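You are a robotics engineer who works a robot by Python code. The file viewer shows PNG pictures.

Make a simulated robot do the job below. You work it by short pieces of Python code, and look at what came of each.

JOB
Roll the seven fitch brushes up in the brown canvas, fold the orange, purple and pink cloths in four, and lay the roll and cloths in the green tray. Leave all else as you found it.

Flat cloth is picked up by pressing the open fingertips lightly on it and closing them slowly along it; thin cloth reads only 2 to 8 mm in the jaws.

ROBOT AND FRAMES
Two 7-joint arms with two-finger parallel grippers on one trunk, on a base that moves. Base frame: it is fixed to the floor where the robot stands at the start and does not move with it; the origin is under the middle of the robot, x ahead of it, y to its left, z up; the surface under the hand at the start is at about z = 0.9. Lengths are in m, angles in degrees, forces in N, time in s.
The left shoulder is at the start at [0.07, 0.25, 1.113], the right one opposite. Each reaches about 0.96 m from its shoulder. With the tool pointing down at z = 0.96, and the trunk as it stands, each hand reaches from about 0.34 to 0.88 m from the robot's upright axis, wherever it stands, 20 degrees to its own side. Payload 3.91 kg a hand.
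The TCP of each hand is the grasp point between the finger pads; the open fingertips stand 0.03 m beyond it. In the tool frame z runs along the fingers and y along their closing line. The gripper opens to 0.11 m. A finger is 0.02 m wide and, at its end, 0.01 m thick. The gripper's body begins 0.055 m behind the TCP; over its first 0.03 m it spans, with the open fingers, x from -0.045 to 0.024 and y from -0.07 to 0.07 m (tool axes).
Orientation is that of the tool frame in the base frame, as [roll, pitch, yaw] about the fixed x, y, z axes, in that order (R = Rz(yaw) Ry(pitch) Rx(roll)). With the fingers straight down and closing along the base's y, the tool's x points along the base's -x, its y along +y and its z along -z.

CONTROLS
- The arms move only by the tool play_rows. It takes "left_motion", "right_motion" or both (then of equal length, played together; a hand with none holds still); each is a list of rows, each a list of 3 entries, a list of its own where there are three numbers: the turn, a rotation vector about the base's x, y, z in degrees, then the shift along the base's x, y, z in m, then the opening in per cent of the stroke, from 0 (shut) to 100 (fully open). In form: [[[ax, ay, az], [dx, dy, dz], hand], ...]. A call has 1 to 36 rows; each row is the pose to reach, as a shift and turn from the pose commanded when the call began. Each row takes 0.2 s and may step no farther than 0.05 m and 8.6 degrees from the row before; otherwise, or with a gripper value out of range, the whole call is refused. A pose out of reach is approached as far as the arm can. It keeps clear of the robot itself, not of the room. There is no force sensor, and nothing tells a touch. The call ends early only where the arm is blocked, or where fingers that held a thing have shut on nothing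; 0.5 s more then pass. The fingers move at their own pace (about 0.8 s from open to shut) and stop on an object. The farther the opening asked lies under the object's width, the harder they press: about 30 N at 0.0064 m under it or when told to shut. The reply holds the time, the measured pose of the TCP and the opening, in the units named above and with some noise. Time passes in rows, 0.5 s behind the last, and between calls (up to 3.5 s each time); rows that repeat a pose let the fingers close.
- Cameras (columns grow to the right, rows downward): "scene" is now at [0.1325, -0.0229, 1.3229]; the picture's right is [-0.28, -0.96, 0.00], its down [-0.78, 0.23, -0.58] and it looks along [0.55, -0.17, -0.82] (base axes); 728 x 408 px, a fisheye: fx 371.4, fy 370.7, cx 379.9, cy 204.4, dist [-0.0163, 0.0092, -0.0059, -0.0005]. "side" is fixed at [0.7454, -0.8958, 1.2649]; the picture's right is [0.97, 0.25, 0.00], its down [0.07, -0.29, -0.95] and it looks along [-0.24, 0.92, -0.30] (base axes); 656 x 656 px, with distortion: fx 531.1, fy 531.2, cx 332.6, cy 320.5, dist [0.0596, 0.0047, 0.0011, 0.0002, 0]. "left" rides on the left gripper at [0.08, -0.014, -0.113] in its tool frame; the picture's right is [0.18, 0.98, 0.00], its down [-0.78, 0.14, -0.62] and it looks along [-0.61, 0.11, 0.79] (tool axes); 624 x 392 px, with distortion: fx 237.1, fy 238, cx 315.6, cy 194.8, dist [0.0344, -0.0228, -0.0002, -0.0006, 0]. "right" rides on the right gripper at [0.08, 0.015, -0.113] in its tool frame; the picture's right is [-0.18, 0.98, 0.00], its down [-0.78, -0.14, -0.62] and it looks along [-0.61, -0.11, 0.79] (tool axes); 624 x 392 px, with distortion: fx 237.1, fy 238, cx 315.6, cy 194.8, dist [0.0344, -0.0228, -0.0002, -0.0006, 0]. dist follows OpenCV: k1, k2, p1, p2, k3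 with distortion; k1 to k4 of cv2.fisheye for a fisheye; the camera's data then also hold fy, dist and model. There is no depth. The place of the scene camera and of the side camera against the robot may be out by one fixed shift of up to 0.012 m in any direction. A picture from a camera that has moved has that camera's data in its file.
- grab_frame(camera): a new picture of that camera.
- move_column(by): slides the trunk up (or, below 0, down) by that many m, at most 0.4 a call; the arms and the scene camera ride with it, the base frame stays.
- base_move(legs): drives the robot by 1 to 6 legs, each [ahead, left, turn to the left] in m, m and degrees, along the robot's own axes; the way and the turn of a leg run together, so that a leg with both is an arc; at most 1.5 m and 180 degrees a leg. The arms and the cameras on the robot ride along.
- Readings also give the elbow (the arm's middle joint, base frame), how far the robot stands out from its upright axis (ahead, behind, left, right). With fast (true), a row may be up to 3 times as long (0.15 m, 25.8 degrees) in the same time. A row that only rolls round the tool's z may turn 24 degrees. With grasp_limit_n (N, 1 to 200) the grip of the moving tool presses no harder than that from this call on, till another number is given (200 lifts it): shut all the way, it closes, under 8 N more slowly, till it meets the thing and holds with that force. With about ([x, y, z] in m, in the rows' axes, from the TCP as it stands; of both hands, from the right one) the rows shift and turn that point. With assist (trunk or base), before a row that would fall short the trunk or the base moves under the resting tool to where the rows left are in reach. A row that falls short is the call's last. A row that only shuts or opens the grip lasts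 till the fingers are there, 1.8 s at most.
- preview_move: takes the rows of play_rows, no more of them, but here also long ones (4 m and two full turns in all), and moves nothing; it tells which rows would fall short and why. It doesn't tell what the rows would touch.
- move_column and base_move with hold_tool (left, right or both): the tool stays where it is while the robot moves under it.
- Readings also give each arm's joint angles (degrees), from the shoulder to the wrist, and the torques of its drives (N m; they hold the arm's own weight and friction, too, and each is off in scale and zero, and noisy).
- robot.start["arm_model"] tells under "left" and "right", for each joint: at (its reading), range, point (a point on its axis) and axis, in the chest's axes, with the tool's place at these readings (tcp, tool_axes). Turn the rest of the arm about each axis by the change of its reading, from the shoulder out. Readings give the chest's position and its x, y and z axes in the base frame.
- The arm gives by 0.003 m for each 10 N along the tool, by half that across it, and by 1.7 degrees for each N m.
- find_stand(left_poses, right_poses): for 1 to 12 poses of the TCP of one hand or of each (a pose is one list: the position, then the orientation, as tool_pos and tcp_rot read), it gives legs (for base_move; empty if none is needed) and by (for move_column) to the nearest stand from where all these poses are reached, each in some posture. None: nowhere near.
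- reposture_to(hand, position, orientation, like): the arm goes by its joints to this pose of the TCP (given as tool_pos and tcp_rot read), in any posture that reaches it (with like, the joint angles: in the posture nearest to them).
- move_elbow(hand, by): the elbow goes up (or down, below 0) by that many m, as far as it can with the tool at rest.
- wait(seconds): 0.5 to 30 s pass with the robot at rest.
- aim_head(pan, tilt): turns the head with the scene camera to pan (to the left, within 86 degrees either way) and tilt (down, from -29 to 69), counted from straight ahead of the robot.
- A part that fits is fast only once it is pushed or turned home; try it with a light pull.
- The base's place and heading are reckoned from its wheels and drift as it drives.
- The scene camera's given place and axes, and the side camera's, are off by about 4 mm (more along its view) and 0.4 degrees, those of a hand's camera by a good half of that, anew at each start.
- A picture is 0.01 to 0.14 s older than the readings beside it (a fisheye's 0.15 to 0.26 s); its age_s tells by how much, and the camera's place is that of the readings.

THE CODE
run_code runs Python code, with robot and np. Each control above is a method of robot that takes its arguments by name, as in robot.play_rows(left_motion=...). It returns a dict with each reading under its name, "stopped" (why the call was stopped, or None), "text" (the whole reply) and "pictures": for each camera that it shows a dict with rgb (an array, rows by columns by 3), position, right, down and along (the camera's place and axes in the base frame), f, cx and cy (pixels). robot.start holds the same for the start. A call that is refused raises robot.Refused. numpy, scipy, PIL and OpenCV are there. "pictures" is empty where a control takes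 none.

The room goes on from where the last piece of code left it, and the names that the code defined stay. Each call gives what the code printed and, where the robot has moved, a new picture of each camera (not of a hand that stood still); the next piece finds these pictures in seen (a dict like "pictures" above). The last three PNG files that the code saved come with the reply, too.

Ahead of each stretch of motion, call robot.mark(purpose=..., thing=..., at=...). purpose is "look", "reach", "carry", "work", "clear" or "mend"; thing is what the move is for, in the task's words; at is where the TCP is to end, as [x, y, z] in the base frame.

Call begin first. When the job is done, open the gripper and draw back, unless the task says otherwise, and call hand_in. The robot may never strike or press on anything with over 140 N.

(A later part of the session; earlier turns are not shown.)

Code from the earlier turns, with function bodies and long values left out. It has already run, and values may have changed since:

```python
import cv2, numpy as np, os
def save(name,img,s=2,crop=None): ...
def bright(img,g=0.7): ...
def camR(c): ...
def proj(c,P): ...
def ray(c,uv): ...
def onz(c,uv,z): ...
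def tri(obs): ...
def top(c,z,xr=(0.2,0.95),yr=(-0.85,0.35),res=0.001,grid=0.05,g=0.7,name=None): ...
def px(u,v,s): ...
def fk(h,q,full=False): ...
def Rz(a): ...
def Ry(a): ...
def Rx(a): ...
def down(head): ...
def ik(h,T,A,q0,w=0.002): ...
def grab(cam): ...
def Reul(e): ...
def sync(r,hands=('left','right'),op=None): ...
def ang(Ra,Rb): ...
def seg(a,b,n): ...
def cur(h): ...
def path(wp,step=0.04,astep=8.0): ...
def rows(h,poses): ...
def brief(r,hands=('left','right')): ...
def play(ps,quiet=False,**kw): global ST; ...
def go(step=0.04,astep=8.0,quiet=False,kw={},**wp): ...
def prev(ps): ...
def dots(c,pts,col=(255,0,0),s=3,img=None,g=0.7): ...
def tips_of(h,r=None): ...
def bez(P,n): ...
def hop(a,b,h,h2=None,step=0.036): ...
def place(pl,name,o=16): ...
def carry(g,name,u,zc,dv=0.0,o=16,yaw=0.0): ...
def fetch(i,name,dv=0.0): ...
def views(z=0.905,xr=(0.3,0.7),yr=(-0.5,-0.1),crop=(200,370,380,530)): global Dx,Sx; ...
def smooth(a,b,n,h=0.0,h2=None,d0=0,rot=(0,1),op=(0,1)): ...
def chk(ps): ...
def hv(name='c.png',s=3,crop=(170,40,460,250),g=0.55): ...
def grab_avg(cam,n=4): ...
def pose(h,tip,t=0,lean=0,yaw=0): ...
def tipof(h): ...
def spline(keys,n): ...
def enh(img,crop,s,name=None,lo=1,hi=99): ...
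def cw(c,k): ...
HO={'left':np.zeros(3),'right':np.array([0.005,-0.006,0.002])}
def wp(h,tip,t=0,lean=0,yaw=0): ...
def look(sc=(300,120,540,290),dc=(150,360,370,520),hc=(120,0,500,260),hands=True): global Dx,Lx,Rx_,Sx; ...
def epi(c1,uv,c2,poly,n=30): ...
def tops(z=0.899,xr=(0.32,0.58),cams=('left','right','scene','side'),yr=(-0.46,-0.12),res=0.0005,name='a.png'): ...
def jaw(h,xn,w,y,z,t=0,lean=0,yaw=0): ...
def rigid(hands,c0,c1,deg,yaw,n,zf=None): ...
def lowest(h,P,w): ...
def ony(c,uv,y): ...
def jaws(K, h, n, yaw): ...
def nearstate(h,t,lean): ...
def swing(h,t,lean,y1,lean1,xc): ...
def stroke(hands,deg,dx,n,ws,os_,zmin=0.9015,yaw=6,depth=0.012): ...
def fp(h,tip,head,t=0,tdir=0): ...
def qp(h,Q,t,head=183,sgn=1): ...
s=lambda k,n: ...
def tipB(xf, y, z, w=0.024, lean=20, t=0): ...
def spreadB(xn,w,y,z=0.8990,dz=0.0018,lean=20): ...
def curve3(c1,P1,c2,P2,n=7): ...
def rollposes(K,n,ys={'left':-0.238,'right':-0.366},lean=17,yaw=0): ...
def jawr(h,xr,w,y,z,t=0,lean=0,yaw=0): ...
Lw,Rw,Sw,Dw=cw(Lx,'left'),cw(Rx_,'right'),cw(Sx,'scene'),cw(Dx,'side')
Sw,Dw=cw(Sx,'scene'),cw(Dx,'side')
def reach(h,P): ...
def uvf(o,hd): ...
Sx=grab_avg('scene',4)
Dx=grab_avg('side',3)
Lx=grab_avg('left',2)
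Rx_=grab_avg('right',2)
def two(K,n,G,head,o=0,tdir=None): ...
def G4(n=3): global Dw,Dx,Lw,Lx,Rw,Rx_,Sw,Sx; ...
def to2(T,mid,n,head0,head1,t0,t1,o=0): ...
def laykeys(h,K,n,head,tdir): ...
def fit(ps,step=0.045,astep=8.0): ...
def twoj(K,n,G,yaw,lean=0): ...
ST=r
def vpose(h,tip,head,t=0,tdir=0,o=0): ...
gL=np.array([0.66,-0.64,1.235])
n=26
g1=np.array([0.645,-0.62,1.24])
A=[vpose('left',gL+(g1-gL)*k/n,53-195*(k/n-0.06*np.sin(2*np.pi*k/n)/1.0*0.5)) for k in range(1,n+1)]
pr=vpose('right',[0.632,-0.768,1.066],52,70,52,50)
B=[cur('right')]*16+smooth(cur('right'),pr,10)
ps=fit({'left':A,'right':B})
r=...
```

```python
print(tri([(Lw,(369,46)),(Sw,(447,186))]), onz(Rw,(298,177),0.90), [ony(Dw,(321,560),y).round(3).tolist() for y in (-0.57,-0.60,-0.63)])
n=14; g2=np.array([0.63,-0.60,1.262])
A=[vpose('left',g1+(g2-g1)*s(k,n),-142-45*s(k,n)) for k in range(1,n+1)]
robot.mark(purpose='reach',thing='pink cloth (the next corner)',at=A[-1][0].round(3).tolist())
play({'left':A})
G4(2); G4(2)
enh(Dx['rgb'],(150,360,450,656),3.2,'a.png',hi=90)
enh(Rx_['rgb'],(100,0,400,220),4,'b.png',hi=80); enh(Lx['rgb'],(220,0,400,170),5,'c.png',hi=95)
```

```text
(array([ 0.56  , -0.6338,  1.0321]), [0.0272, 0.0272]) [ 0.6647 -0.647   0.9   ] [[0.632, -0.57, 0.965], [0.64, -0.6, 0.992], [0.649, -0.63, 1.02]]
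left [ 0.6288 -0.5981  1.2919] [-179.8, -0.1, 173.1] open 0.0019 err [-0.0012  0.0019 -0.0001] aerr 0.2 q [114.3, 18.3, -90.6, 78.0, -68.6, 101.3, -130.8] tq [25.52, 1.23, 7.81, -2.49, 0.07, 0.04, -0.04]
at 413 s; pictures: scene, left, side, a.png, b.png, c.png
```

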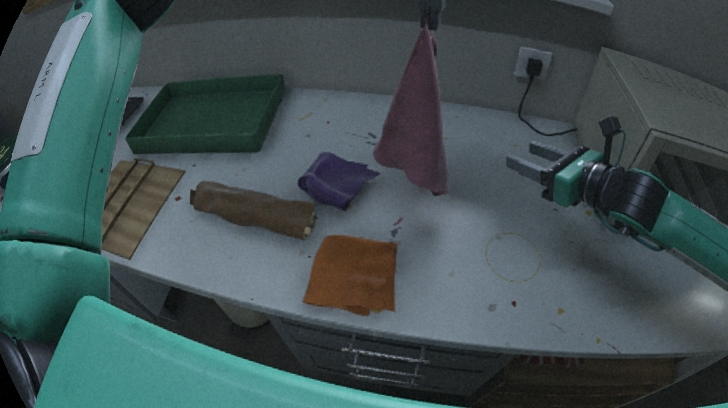

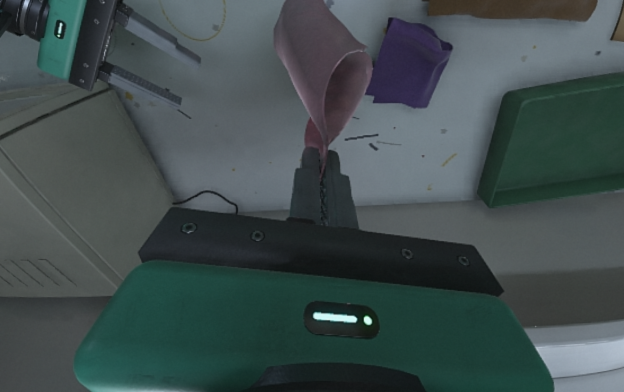

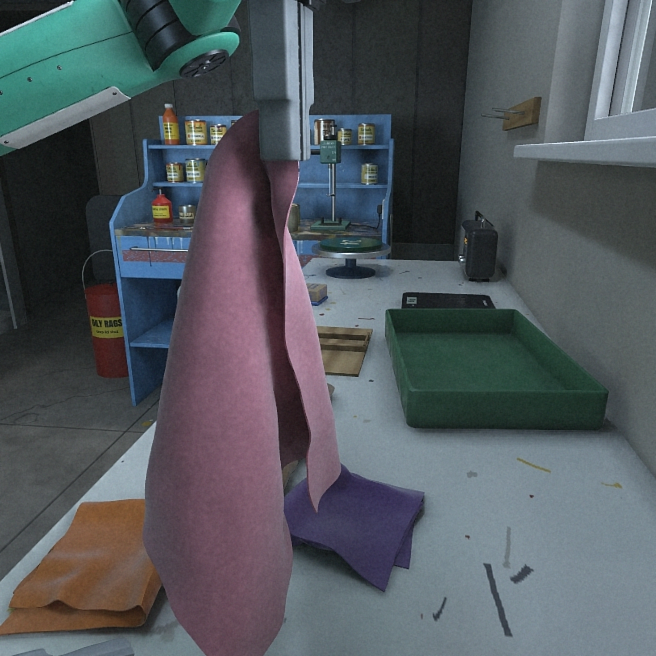

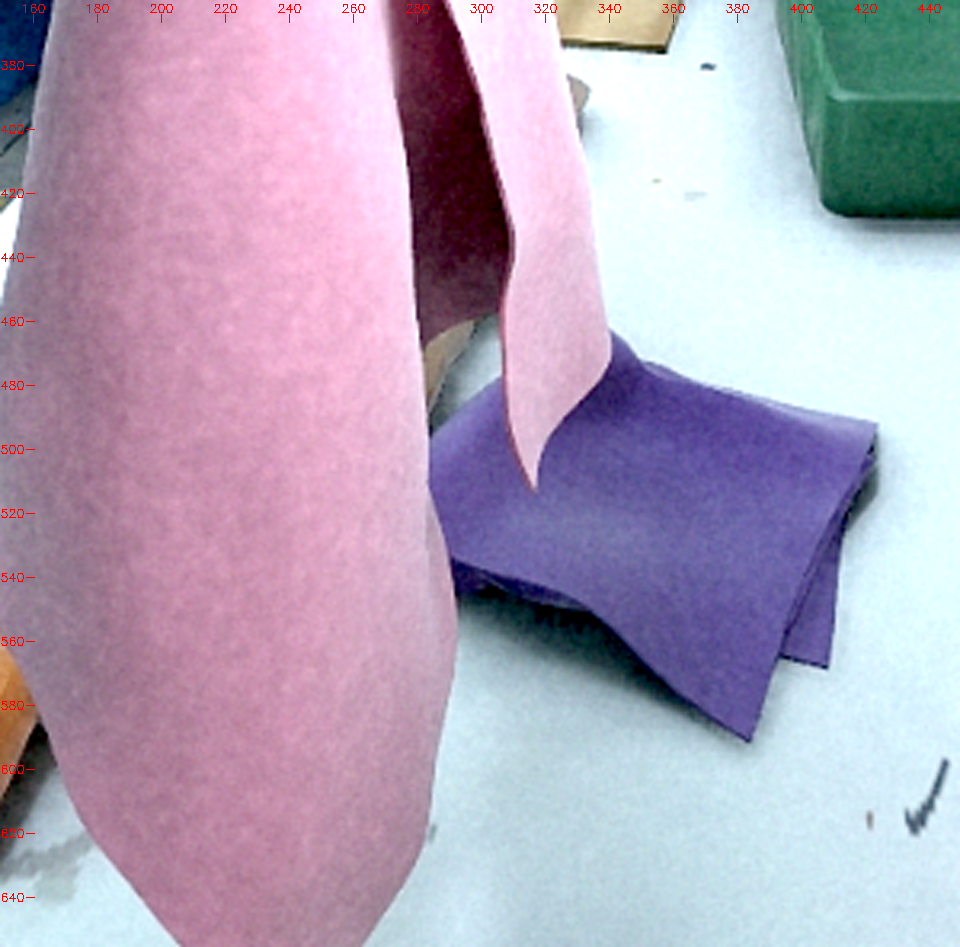

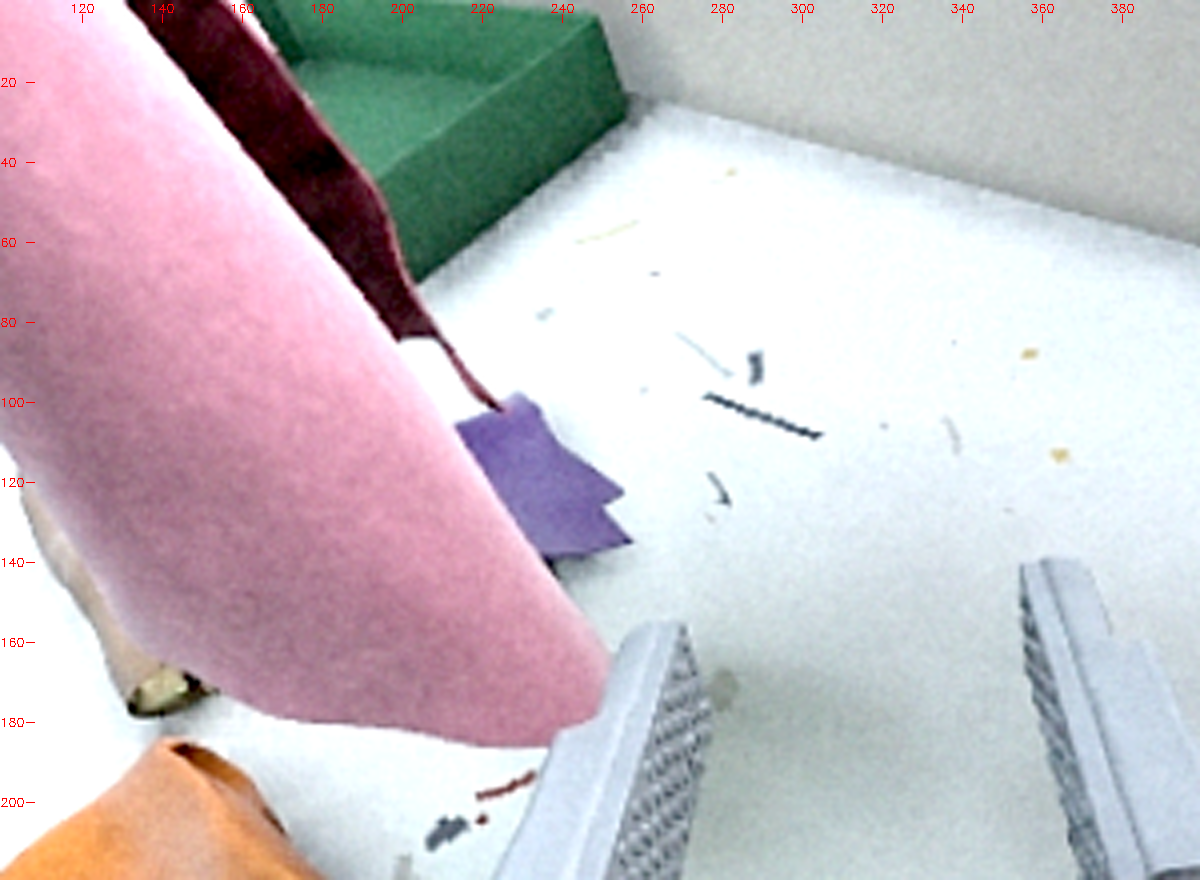

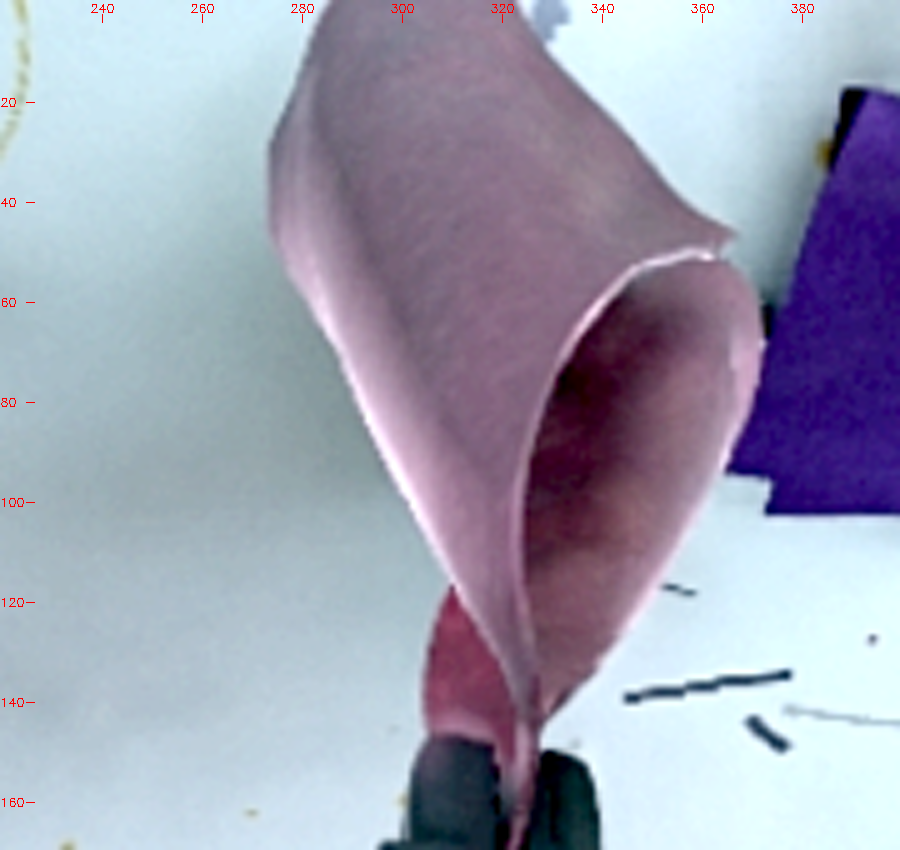

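```python
E,e_=tri([(Dw,(317,514)),(Rw,(225,103))]); print(E,e_)
def curve3z(c1,P1,c2,P2,n=2,z0=0.9,z1=1.3):
    P1=np.array(P1,float);P2=np.array(P2,float)
    d1=np.vstack([np.linspace(P1[i],P1[i+1],n,endpoint=False) for i in range(len(P1)-1)]+[P1[-1:]])
    d2=np.vstack([np.linspace(P2[i],P2[i+1],60) for i in range(len(P2)-1)]); out=[]
    for u_ in d1:
        o_,d_=c1['position'],onz(c1,u_,0.9)-c1['position']; d_/=np.linalg.norm(d_)
        X=o_+np.arange(0.1,0.9,0.001)[:,None]*d_; uv=proj(c2,X)
        D=np.linalg.norm(uv[:,None]-d2[None],axis=2).min(1); i=D.argmin(); out.append(np.r_[X[i],D[i]])
    return np.array(out)
print(curve3z(Dw,[(317,514),(309,495),(306,465),(309,435),(300,390),(290,360)],Rw,[(225,103),(210,83),(200,66),(195,48),(175,20),(158,0)],1).round(3))
print(curve3z(Dw,[(317,514),(321,497),(338,478)],Rw,[(225,103),(218,95),(209,84),(200,84)],1).round(3))
print([ony(Dw,(292,545),y).round(3).tolist() for y in (-0.62,-0.65)], tri([(Dw,(292,545)),(Rw,(235,135))]))
print(tipof('left'))
```

```text
[ 0.6361 -0.5955  1.0283] [0.0024, 0.0024]
[[ 0.637 -0.597  1.026  4.675]
 [ 0.633 -0.602  1.044  0.145]
 [ 0.631 -0.601  1.066  0.109]
 [ 0.634 -0.604  1.09   0.208]
 [ 0.63  -0.609  1.124  0.179]
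 [ 0.623 -0.606  1.142 15.655]]
[[ 0.637 -0.597  1.026  4.675]
 [ 0.636 -0.584  1.031  0.012]
 [ 0.641 -0.552  1.026  0.108]]
[[0.626, -0.62, 1.018], [0.637, -0.65, 1.045]] (array([ 0.6219, -0.6079,  1.0023]), [0.0038, 0.0038])
[ 0.63  -0.6    1.262]
at 413 s; pictures: none, as the robot has not moved
```

```python
K=[(0.632,-0.768,1.066,52,50),(0.655,-0.725,1.058,68,44),(0.664,-0.675,1.050,82,40),(0.660,-0.630,1.046,88,38)]
B=[vpose('right',k[:3],k[3],70,k[3],k[4]) for k in spline(K,8)]
ps=fit({'right':B}); chk(ps); r=prev({'right':ps['right']+[vpose('right',[0.645,-0.573,1.036],88,70,88,36)]})
if 'every row' in r['text']:
    robot.mark(purpose='reach',thing='pink cloth (the next corner)',at=B[-1][0].round(3).tolist())
    r=play(ps); print(r['right_elbow'])
G4(2); enh(Rx_['rgb'],(200,0,440,220),5,'b.png',hi=90)
```

```text
right 8 max step 0.020 max turn 6.2
every row is in reach
right [ 0.6645 -0.6625  1.0581] [179.8, -70.0, 88.2] open 0.0428 err [ 0.0005  0.0017 -0.0002] aerr 0.1 q [109.7, 26.4, -139.0, 92.9, -133.3, -32.6, 47.6] tq [23.17, -1.42, 8.09, -2.67, 0.46, -0.75, -0.03]
[0.4779, -1.077, 1.353]
at 415 s; pictures: scene, right, side, b.png
```

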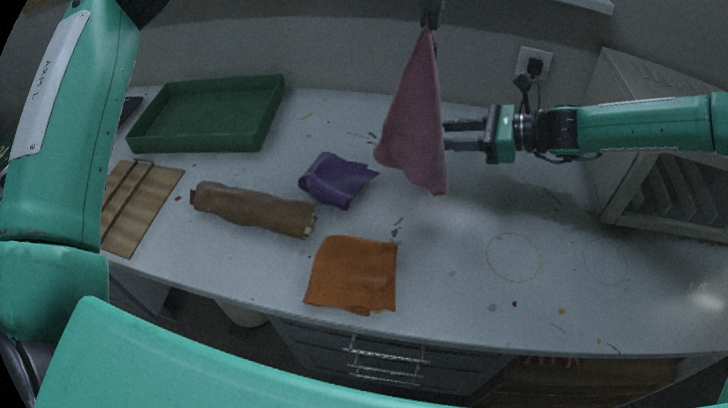

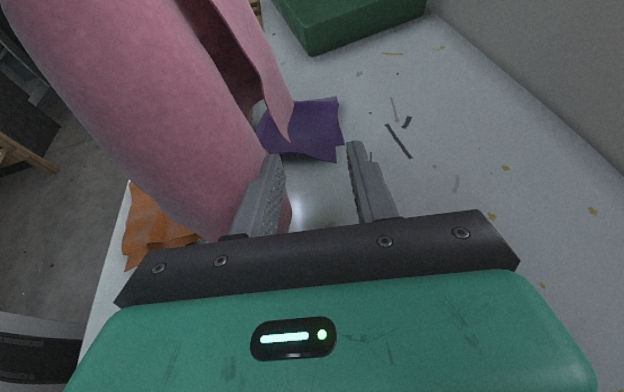

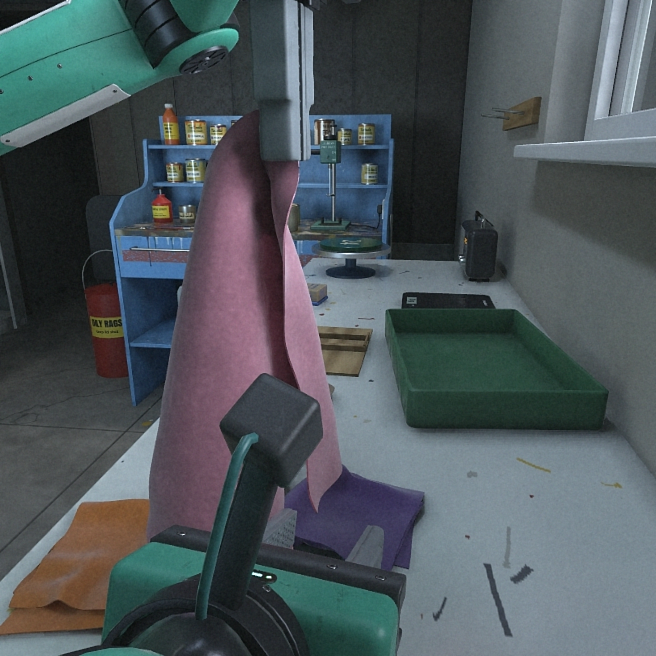

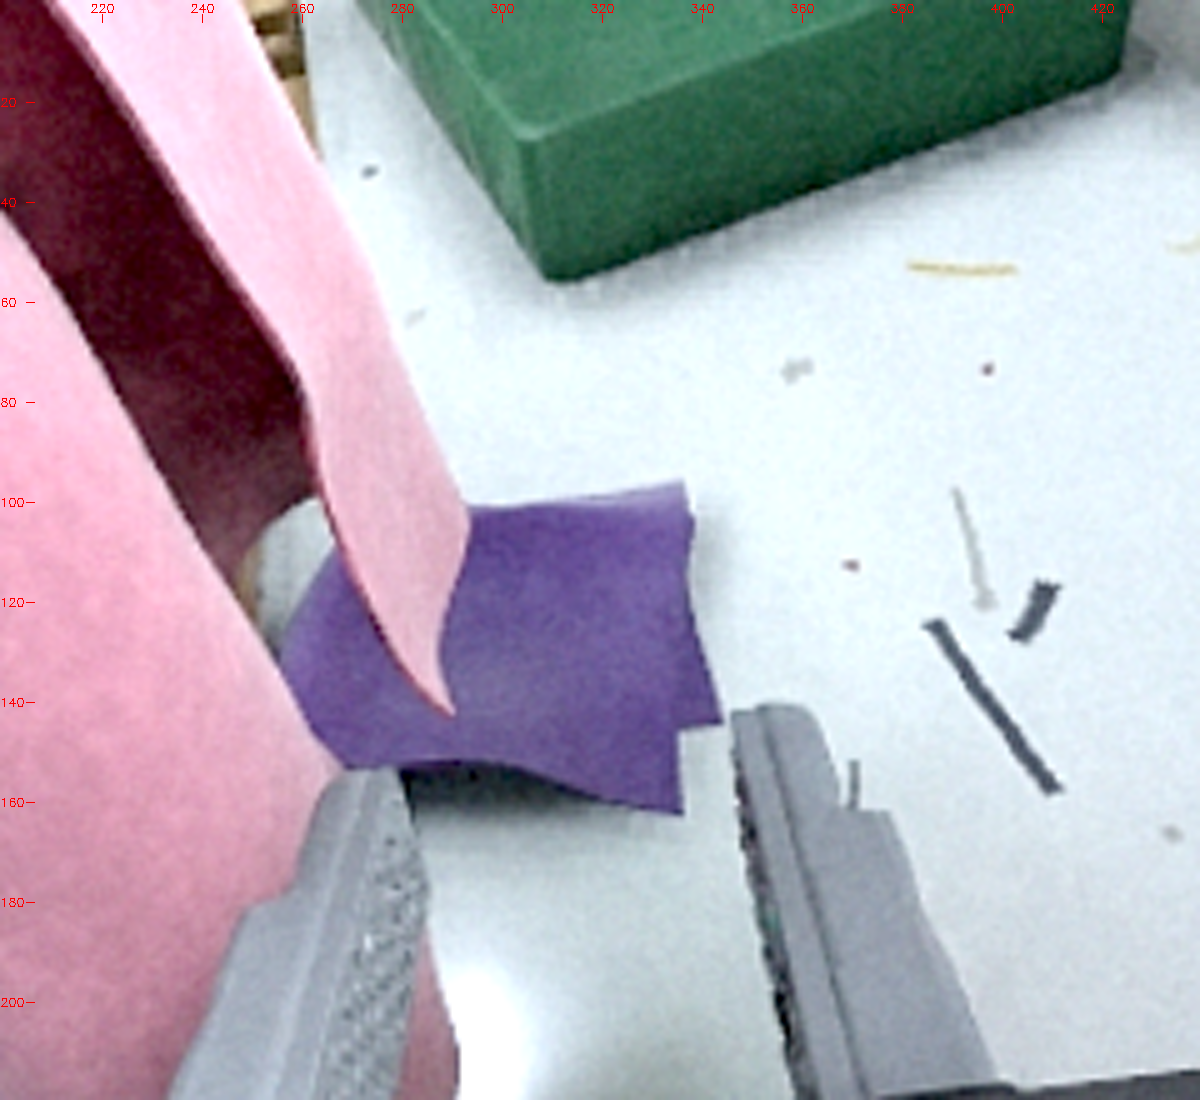

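```python
E,e_=tri([(Dw,(317,514)),(Rw,(290,143))]); print(E,e_, onz(Rw,(290,143),1.028))
ex=onz(Rw,(290,143),1.028)
gR=np.array([ex[0]-0.002,-0.574,1.037])
K=[(0.660,-0.630,1.046,88,38),(ex[0]+0.012,-0.612,1.044,88,36),(ex[0]+0.007,-0.585,1.039,88,34),(gR[0]+0.004,gR[1],gR[2],88,20),(gR[0],gR[1],gR[2],88,0)]
Bg=[vpose('right',k[:3],k[3],70,k[3],k[4]) for k in spline(K,8)]; Bg+=[Bg[-1]]
# stretch: right swings out and up, left comes down and over
KR=[(gR[0],gR[1],gR[2],88,70),(0.615,-0.65,1.06,90,58),(0.575,-0.745,1.11,92,40),(0.525,-0.82,1.165,94,20),(0.49,-0.865,1.19,95.6,4)]
KL=[(0.63,-0.60,1.262,173,0),(0.61,-0.605,1.255,176,8),(0.565,-0.62,1.235,179,18),(0.51,-0.64,1.21,183,28),(0.468,-0.652,1.19,185.6,35)]
n=16
Bs=[vpose('right',k[:3],k[3],k[4],k[3],0) for k in spline(KR,n)]
As=[vpose('left',k[:3],k[3],k[4],k[3]+90,0) for k in spline(KL,n)]
print([round(float(np.linalg.norm((a_[0]+0.03*a_[1][:,2])-(b_[0]+0.03*b_[1][:,2]-HO['right']))),3) for a_,b_ in zip(As,Bs)])
r=prev({'left':[cur('left')]*len(Bg)+As,'right':Bg+Bs})
```

```text
[ 0.6327 -0.5736  1.01  ] [0.0028, 0.0028] [ 0.6389 -0.5897  1.028 ]
[0.221, 0.214, 0.207, 0.2, 0.193, 0.186, 0.18, 0.177, 0.176, 0.177, 0.18, 0.186, 0.193, 0.201, 0.208, 0.214]
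right hand would fall short: row 15, 16, 17, 18, 19, 20, 21, 22, 23, 24, 25 (row 15: joint 3, 5 at its end (1 is at the shoulder); short by 0.005 m and 1.0 degrees; another posture of the arm reaches the last pose; with assist the robot looks for a place from which the rows are in reach)
at 415 s; pictures: scene, side
```

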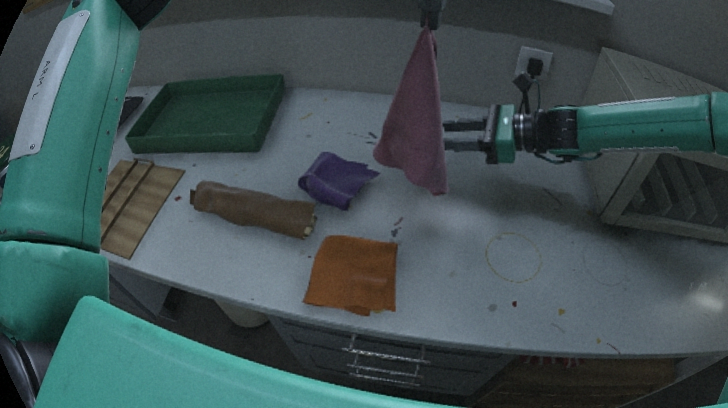

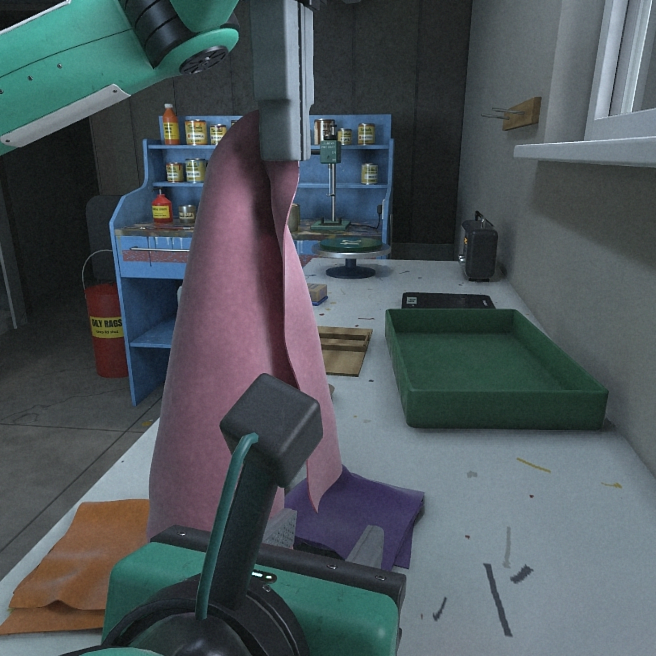

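```python
gR=np.array([0.637,-0.572,1.035])
K=[(0.660,-0.630,1.046,88,38),(0.650,-0.612,1.043,88,36),(0.645,-0.585,1.038,88,34),(0.641,gR[1],gR[2],88,20),(gR[0],gR[1],gR[2],88,0)]
Bg=[vpose('right',k[:3],k[3],70,k[3],k[4]) for k in spline(K,8)]; Bg+=[Bg[-1]]
KR=[(gR[0],gR[1],gR[2],88,70),(0.650,-0.655,1.052,80,70),(0.638,-0.745,1.075,54,67),(0.585,-0.80,1.125,54,44),(0.53,-0.845,1.168,76,20),(0.49,-0.867,1.19,95.6,4)]
KL=[(0.63,-0.60,1.262,173,0),(0.622,-0.605,1.252,175,4),(0.60,-0.62,1.228,177,11),(0.555,-0.632,1.21,180,20),(0.505,-0.645,1.195,183,29),(0.468,-0.652,1.19,185.6,35)]
n=20
Bs=[vpose('right',k[:3],k[3],k[4],k[3],0) for k in spline(KR,n)]
As=[vpose('left',k[:3],k[3],k[4],k[3]+90,0) for k in spline(KL,n)]
print([round(float(np.linalg.norm((a_[0]+0.03*a_[1][:,2])-(b_[0]+0.03*b_[1][:,2]-HO['right']))),3) for a_,b_ in zip(As,Bs)])
r=prev({'left':[cur('left')]*len(Bg)+As,'right':Bg+Bs})
```

```text
[0.223, 0.217, 0.212, 0.208, 0.205, 0.203, 0.202, 0.201, 0.199, 0.195, 0.191, 0.191, 0.192, 0.195, 0.199, 0.203, 0.207, 0.211, 0.214, 0.216]
every row is in reach
at 415 s; pictures: scene, side
```

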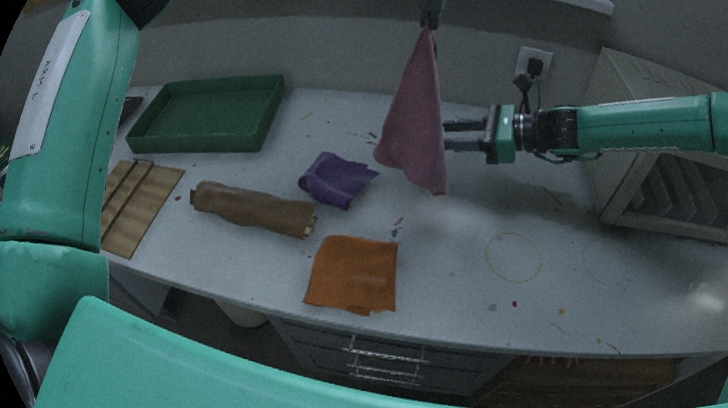

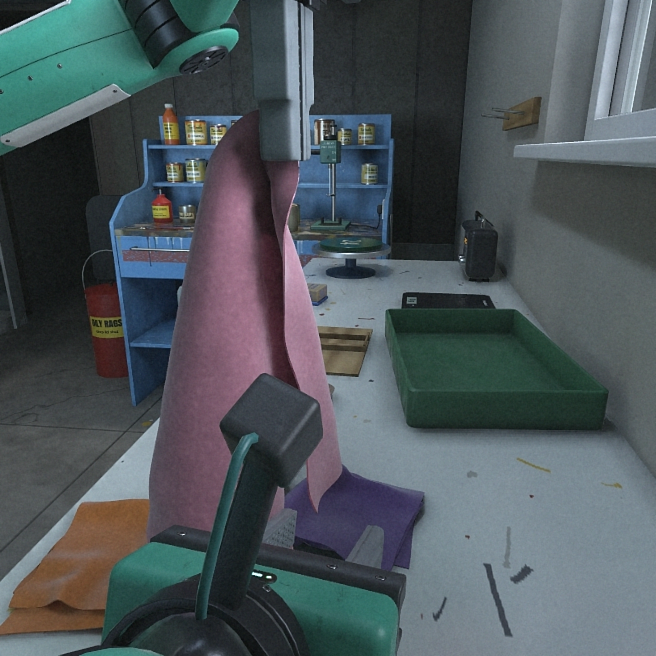

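```python
robot.mark(purpose='reach',thing='pink cloth (the next corner)',at=Bg[-1][0].round(3).tolist())
play({'right':Bg})
if 0.0008<ST['right_opening']<0.0045:
    ps=fit({'left':As,'right':Bs}); chk(ps)
    robot.mark(purpose='work',thing='pink cloth (spread it out)',at=Bs[-1][0].round(3).tolist())
    r=play(ps); print(r['right_elbow'])
G4(2); enh(Sx['rgb'],(420,60,700,330),4,'a.png',hi=90)
```

```text
right [ 0.6409 -0.6045  1.0481] [-179.5, -69.9, 87.5] open 0.002 err [-0.0001  0.0017  0.0008] aerr 0.2 q [106.0, 22.6, -133.3, 94.2, -129.1, -25.4, 43.7] tq [23.58, -0.01, 8.53, -1.85, 0.44, -0.82, 0.03]
left 21 max step 0.013 max turn 2.4
right 21 max step 0.024 max turn 7.8
left [ 0.465  -0.6331  1.2152] [-145.0, -0.3, -174.4] open 0.0019 err [-0.0013  0.0018  0.0006] aerr 0.3 q [103.3, 40.8, -83.5, 121.6, -68.4, 62.8, -98.5] tq [19.57, -0.8, 7.2, -2.14, 0.15, -0.37, -0.09]
right [ 0.4951 -0.8742  1.2225] [-179.7, -3.9, 95.6] open 0.0019 err [-0.0001  0.0009  0.0006] aerr 0.3 q [118.8, 53.6, -95.6, 120.5, -64.7, 93.0, -22.4] tq [15.77, -3.94, 8.61, -3.02, 0.11, 0.16, -0.07]
[0.3679, -1.2321, 1.364]
at 424 s; pictures: scene, right, left, side, a.png
```

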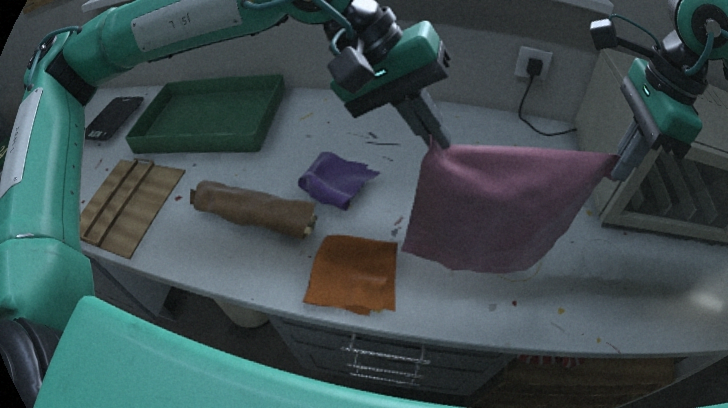

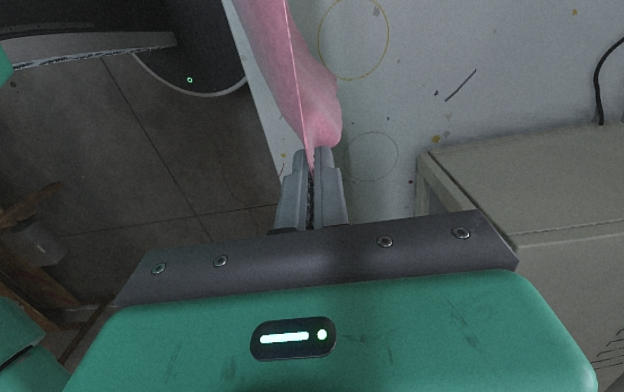

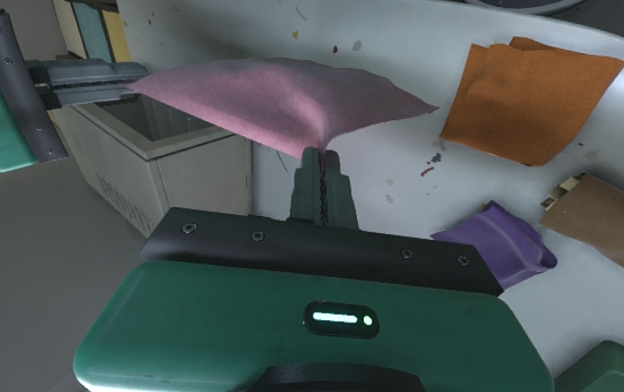

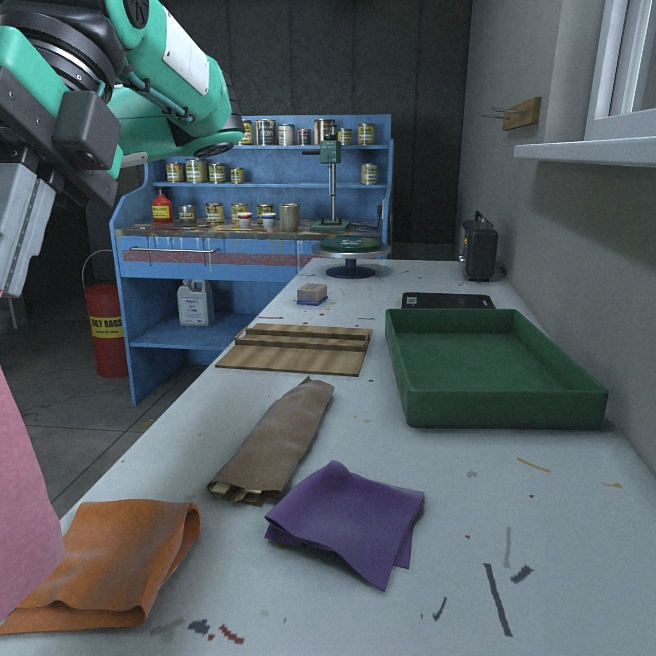

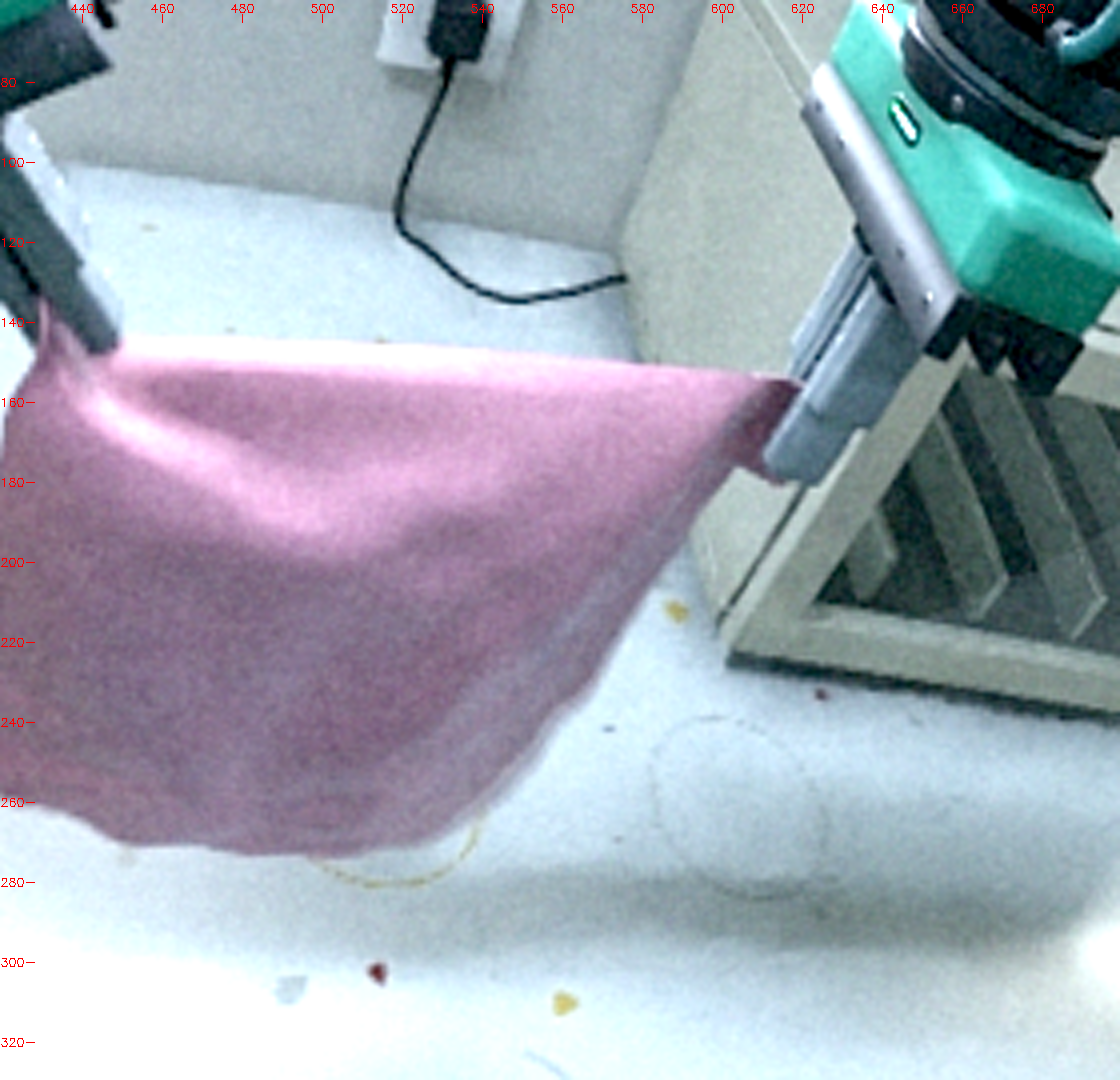

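```python
G4(5)
enh(Rx_['rgb'],(230,0,380,180),6,'a.png',hi=99); enh(Lx['rgb'],(110,30,460,170),4,'b.png',hi=97); enh(Sx['rgb'],(390,130,640,290),5,'c.png',hi=70)
print('F',tri([(Sw,(401,250)),(Lw,(440,108))]))
```

```text
F (array([ 0.4491, -0.6144,  0.9759]), [0.0, 0.0])
at 425 s; pictures: a.png, b.png, c.png
```

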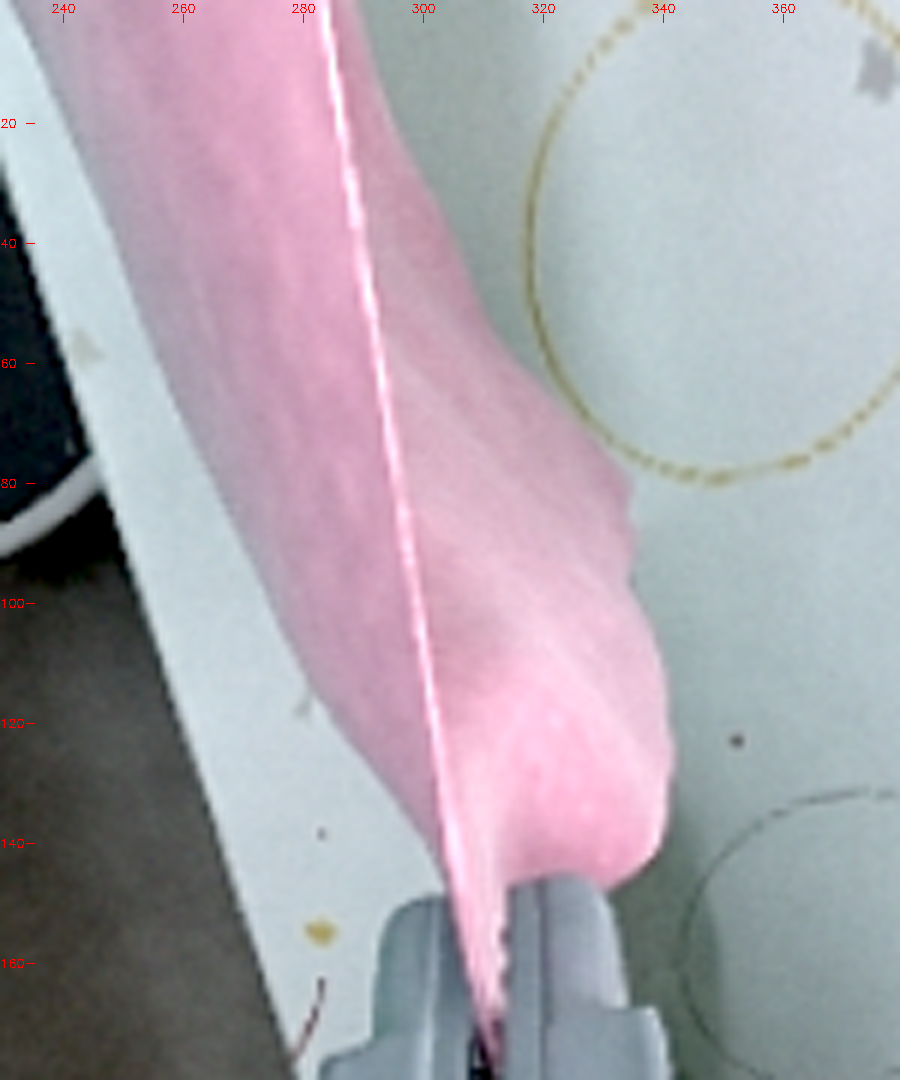

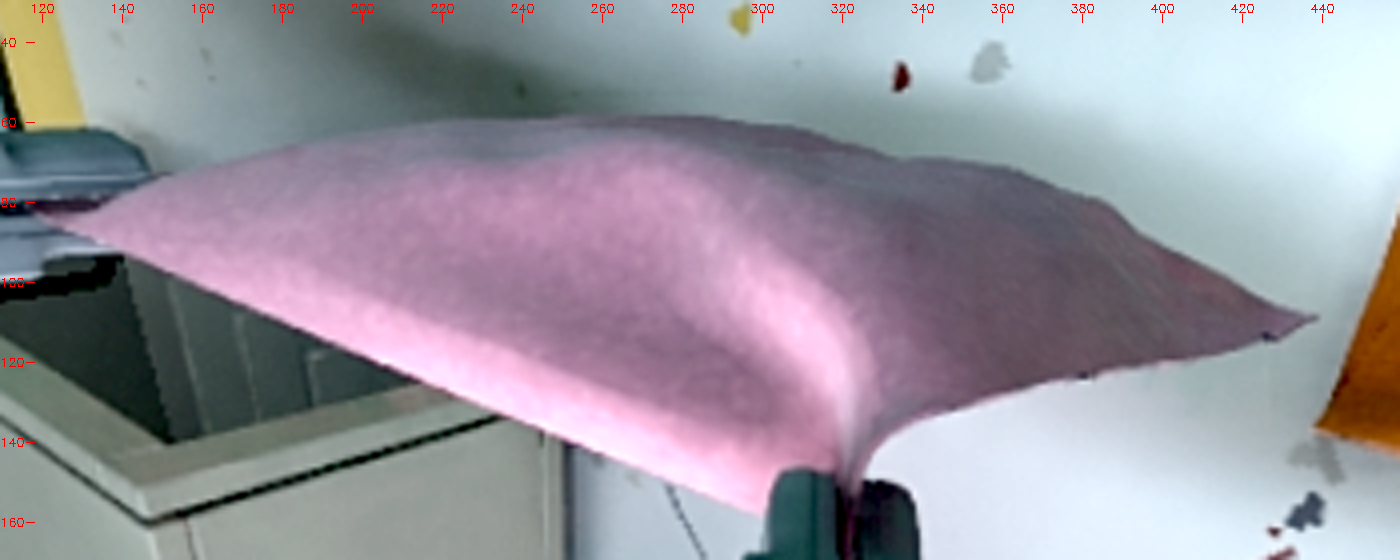

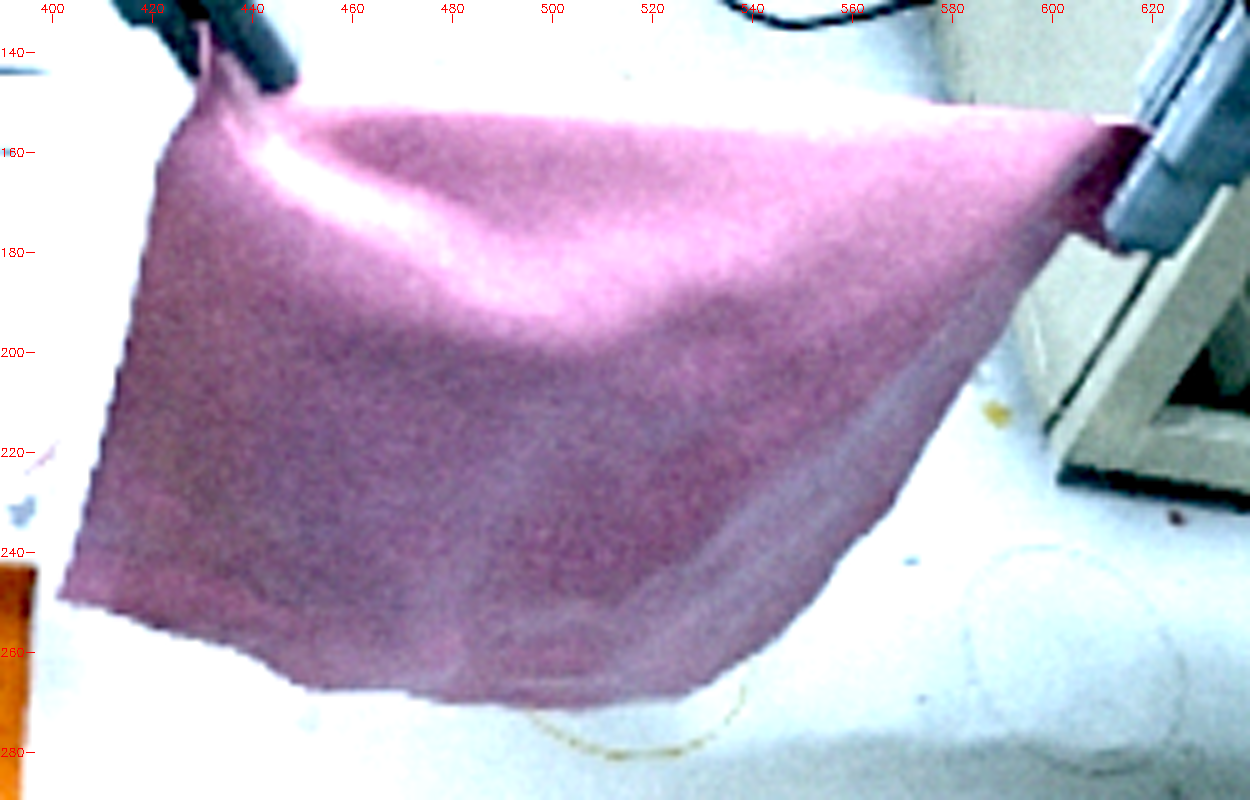

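```python
KR=[(0.49,-0.867,1.19,95.6,4),(0.482,-0.880,1.178,95.6,-10),(0.472,-0.893,1.163,95.6,-22)]
KL=[(0.468,-0.652,1.19,185.6,35),(0.461,-0.660,1.184,185.6,41),(0.452,-0.668,1.175,185.6,47)]
Bs=[vpose('right',k[:3],k[3],k[4],k[3],0) for k in spline(KR,7)]
As=[vpose('left',k[:3],k[3],k[4],k[3]+90,0) for k in spline(KL,7)]
ps=fit({'left':As,'right':Bs}); r=prev(ps)
if 'every row' in r['text']:
    robot.mark(purpose='work',thing='pink cloth (spread it out)',at=Bs[-1][0].round(3).tolist())
    play(ps)
G4(3)
enh(Rx_['rgb'],(200,0,420,200),5,'a.png',hi=99); enh(Sx['rgb'],(390,130,660,310),4.5,'c.png',hi=70)
```

```text
every row is in reach
left [ 0.4497 -0.6446  1.1956] [-132.8, 0.0, -174.5] open 0.0019 err [-0.0002  0.0016  0.0001] aerr 0.2 q [96.8, 45.0, -83.0, 127.3, -72.6, 49.6, -98.9] tq [19.87, -0.41, 7.25, -0.9, 0.06, -0.82, 0.04]
right [ 0.4759 -0.8866  1.1932] [-179.8, 21.9, 95.5] open 0.0019 err [-0.      0.0012  0.0004] aerr 0.3 q [124.7, 43.0, -107.3, 124.8, -70.6, 103.5, -13.9] tq [15.72, -3.04, 8.05, -3.1, -0.03, 0.22, -0.1]
at 428 s; pictures: scene, right, left, side, a.png, c.png
```

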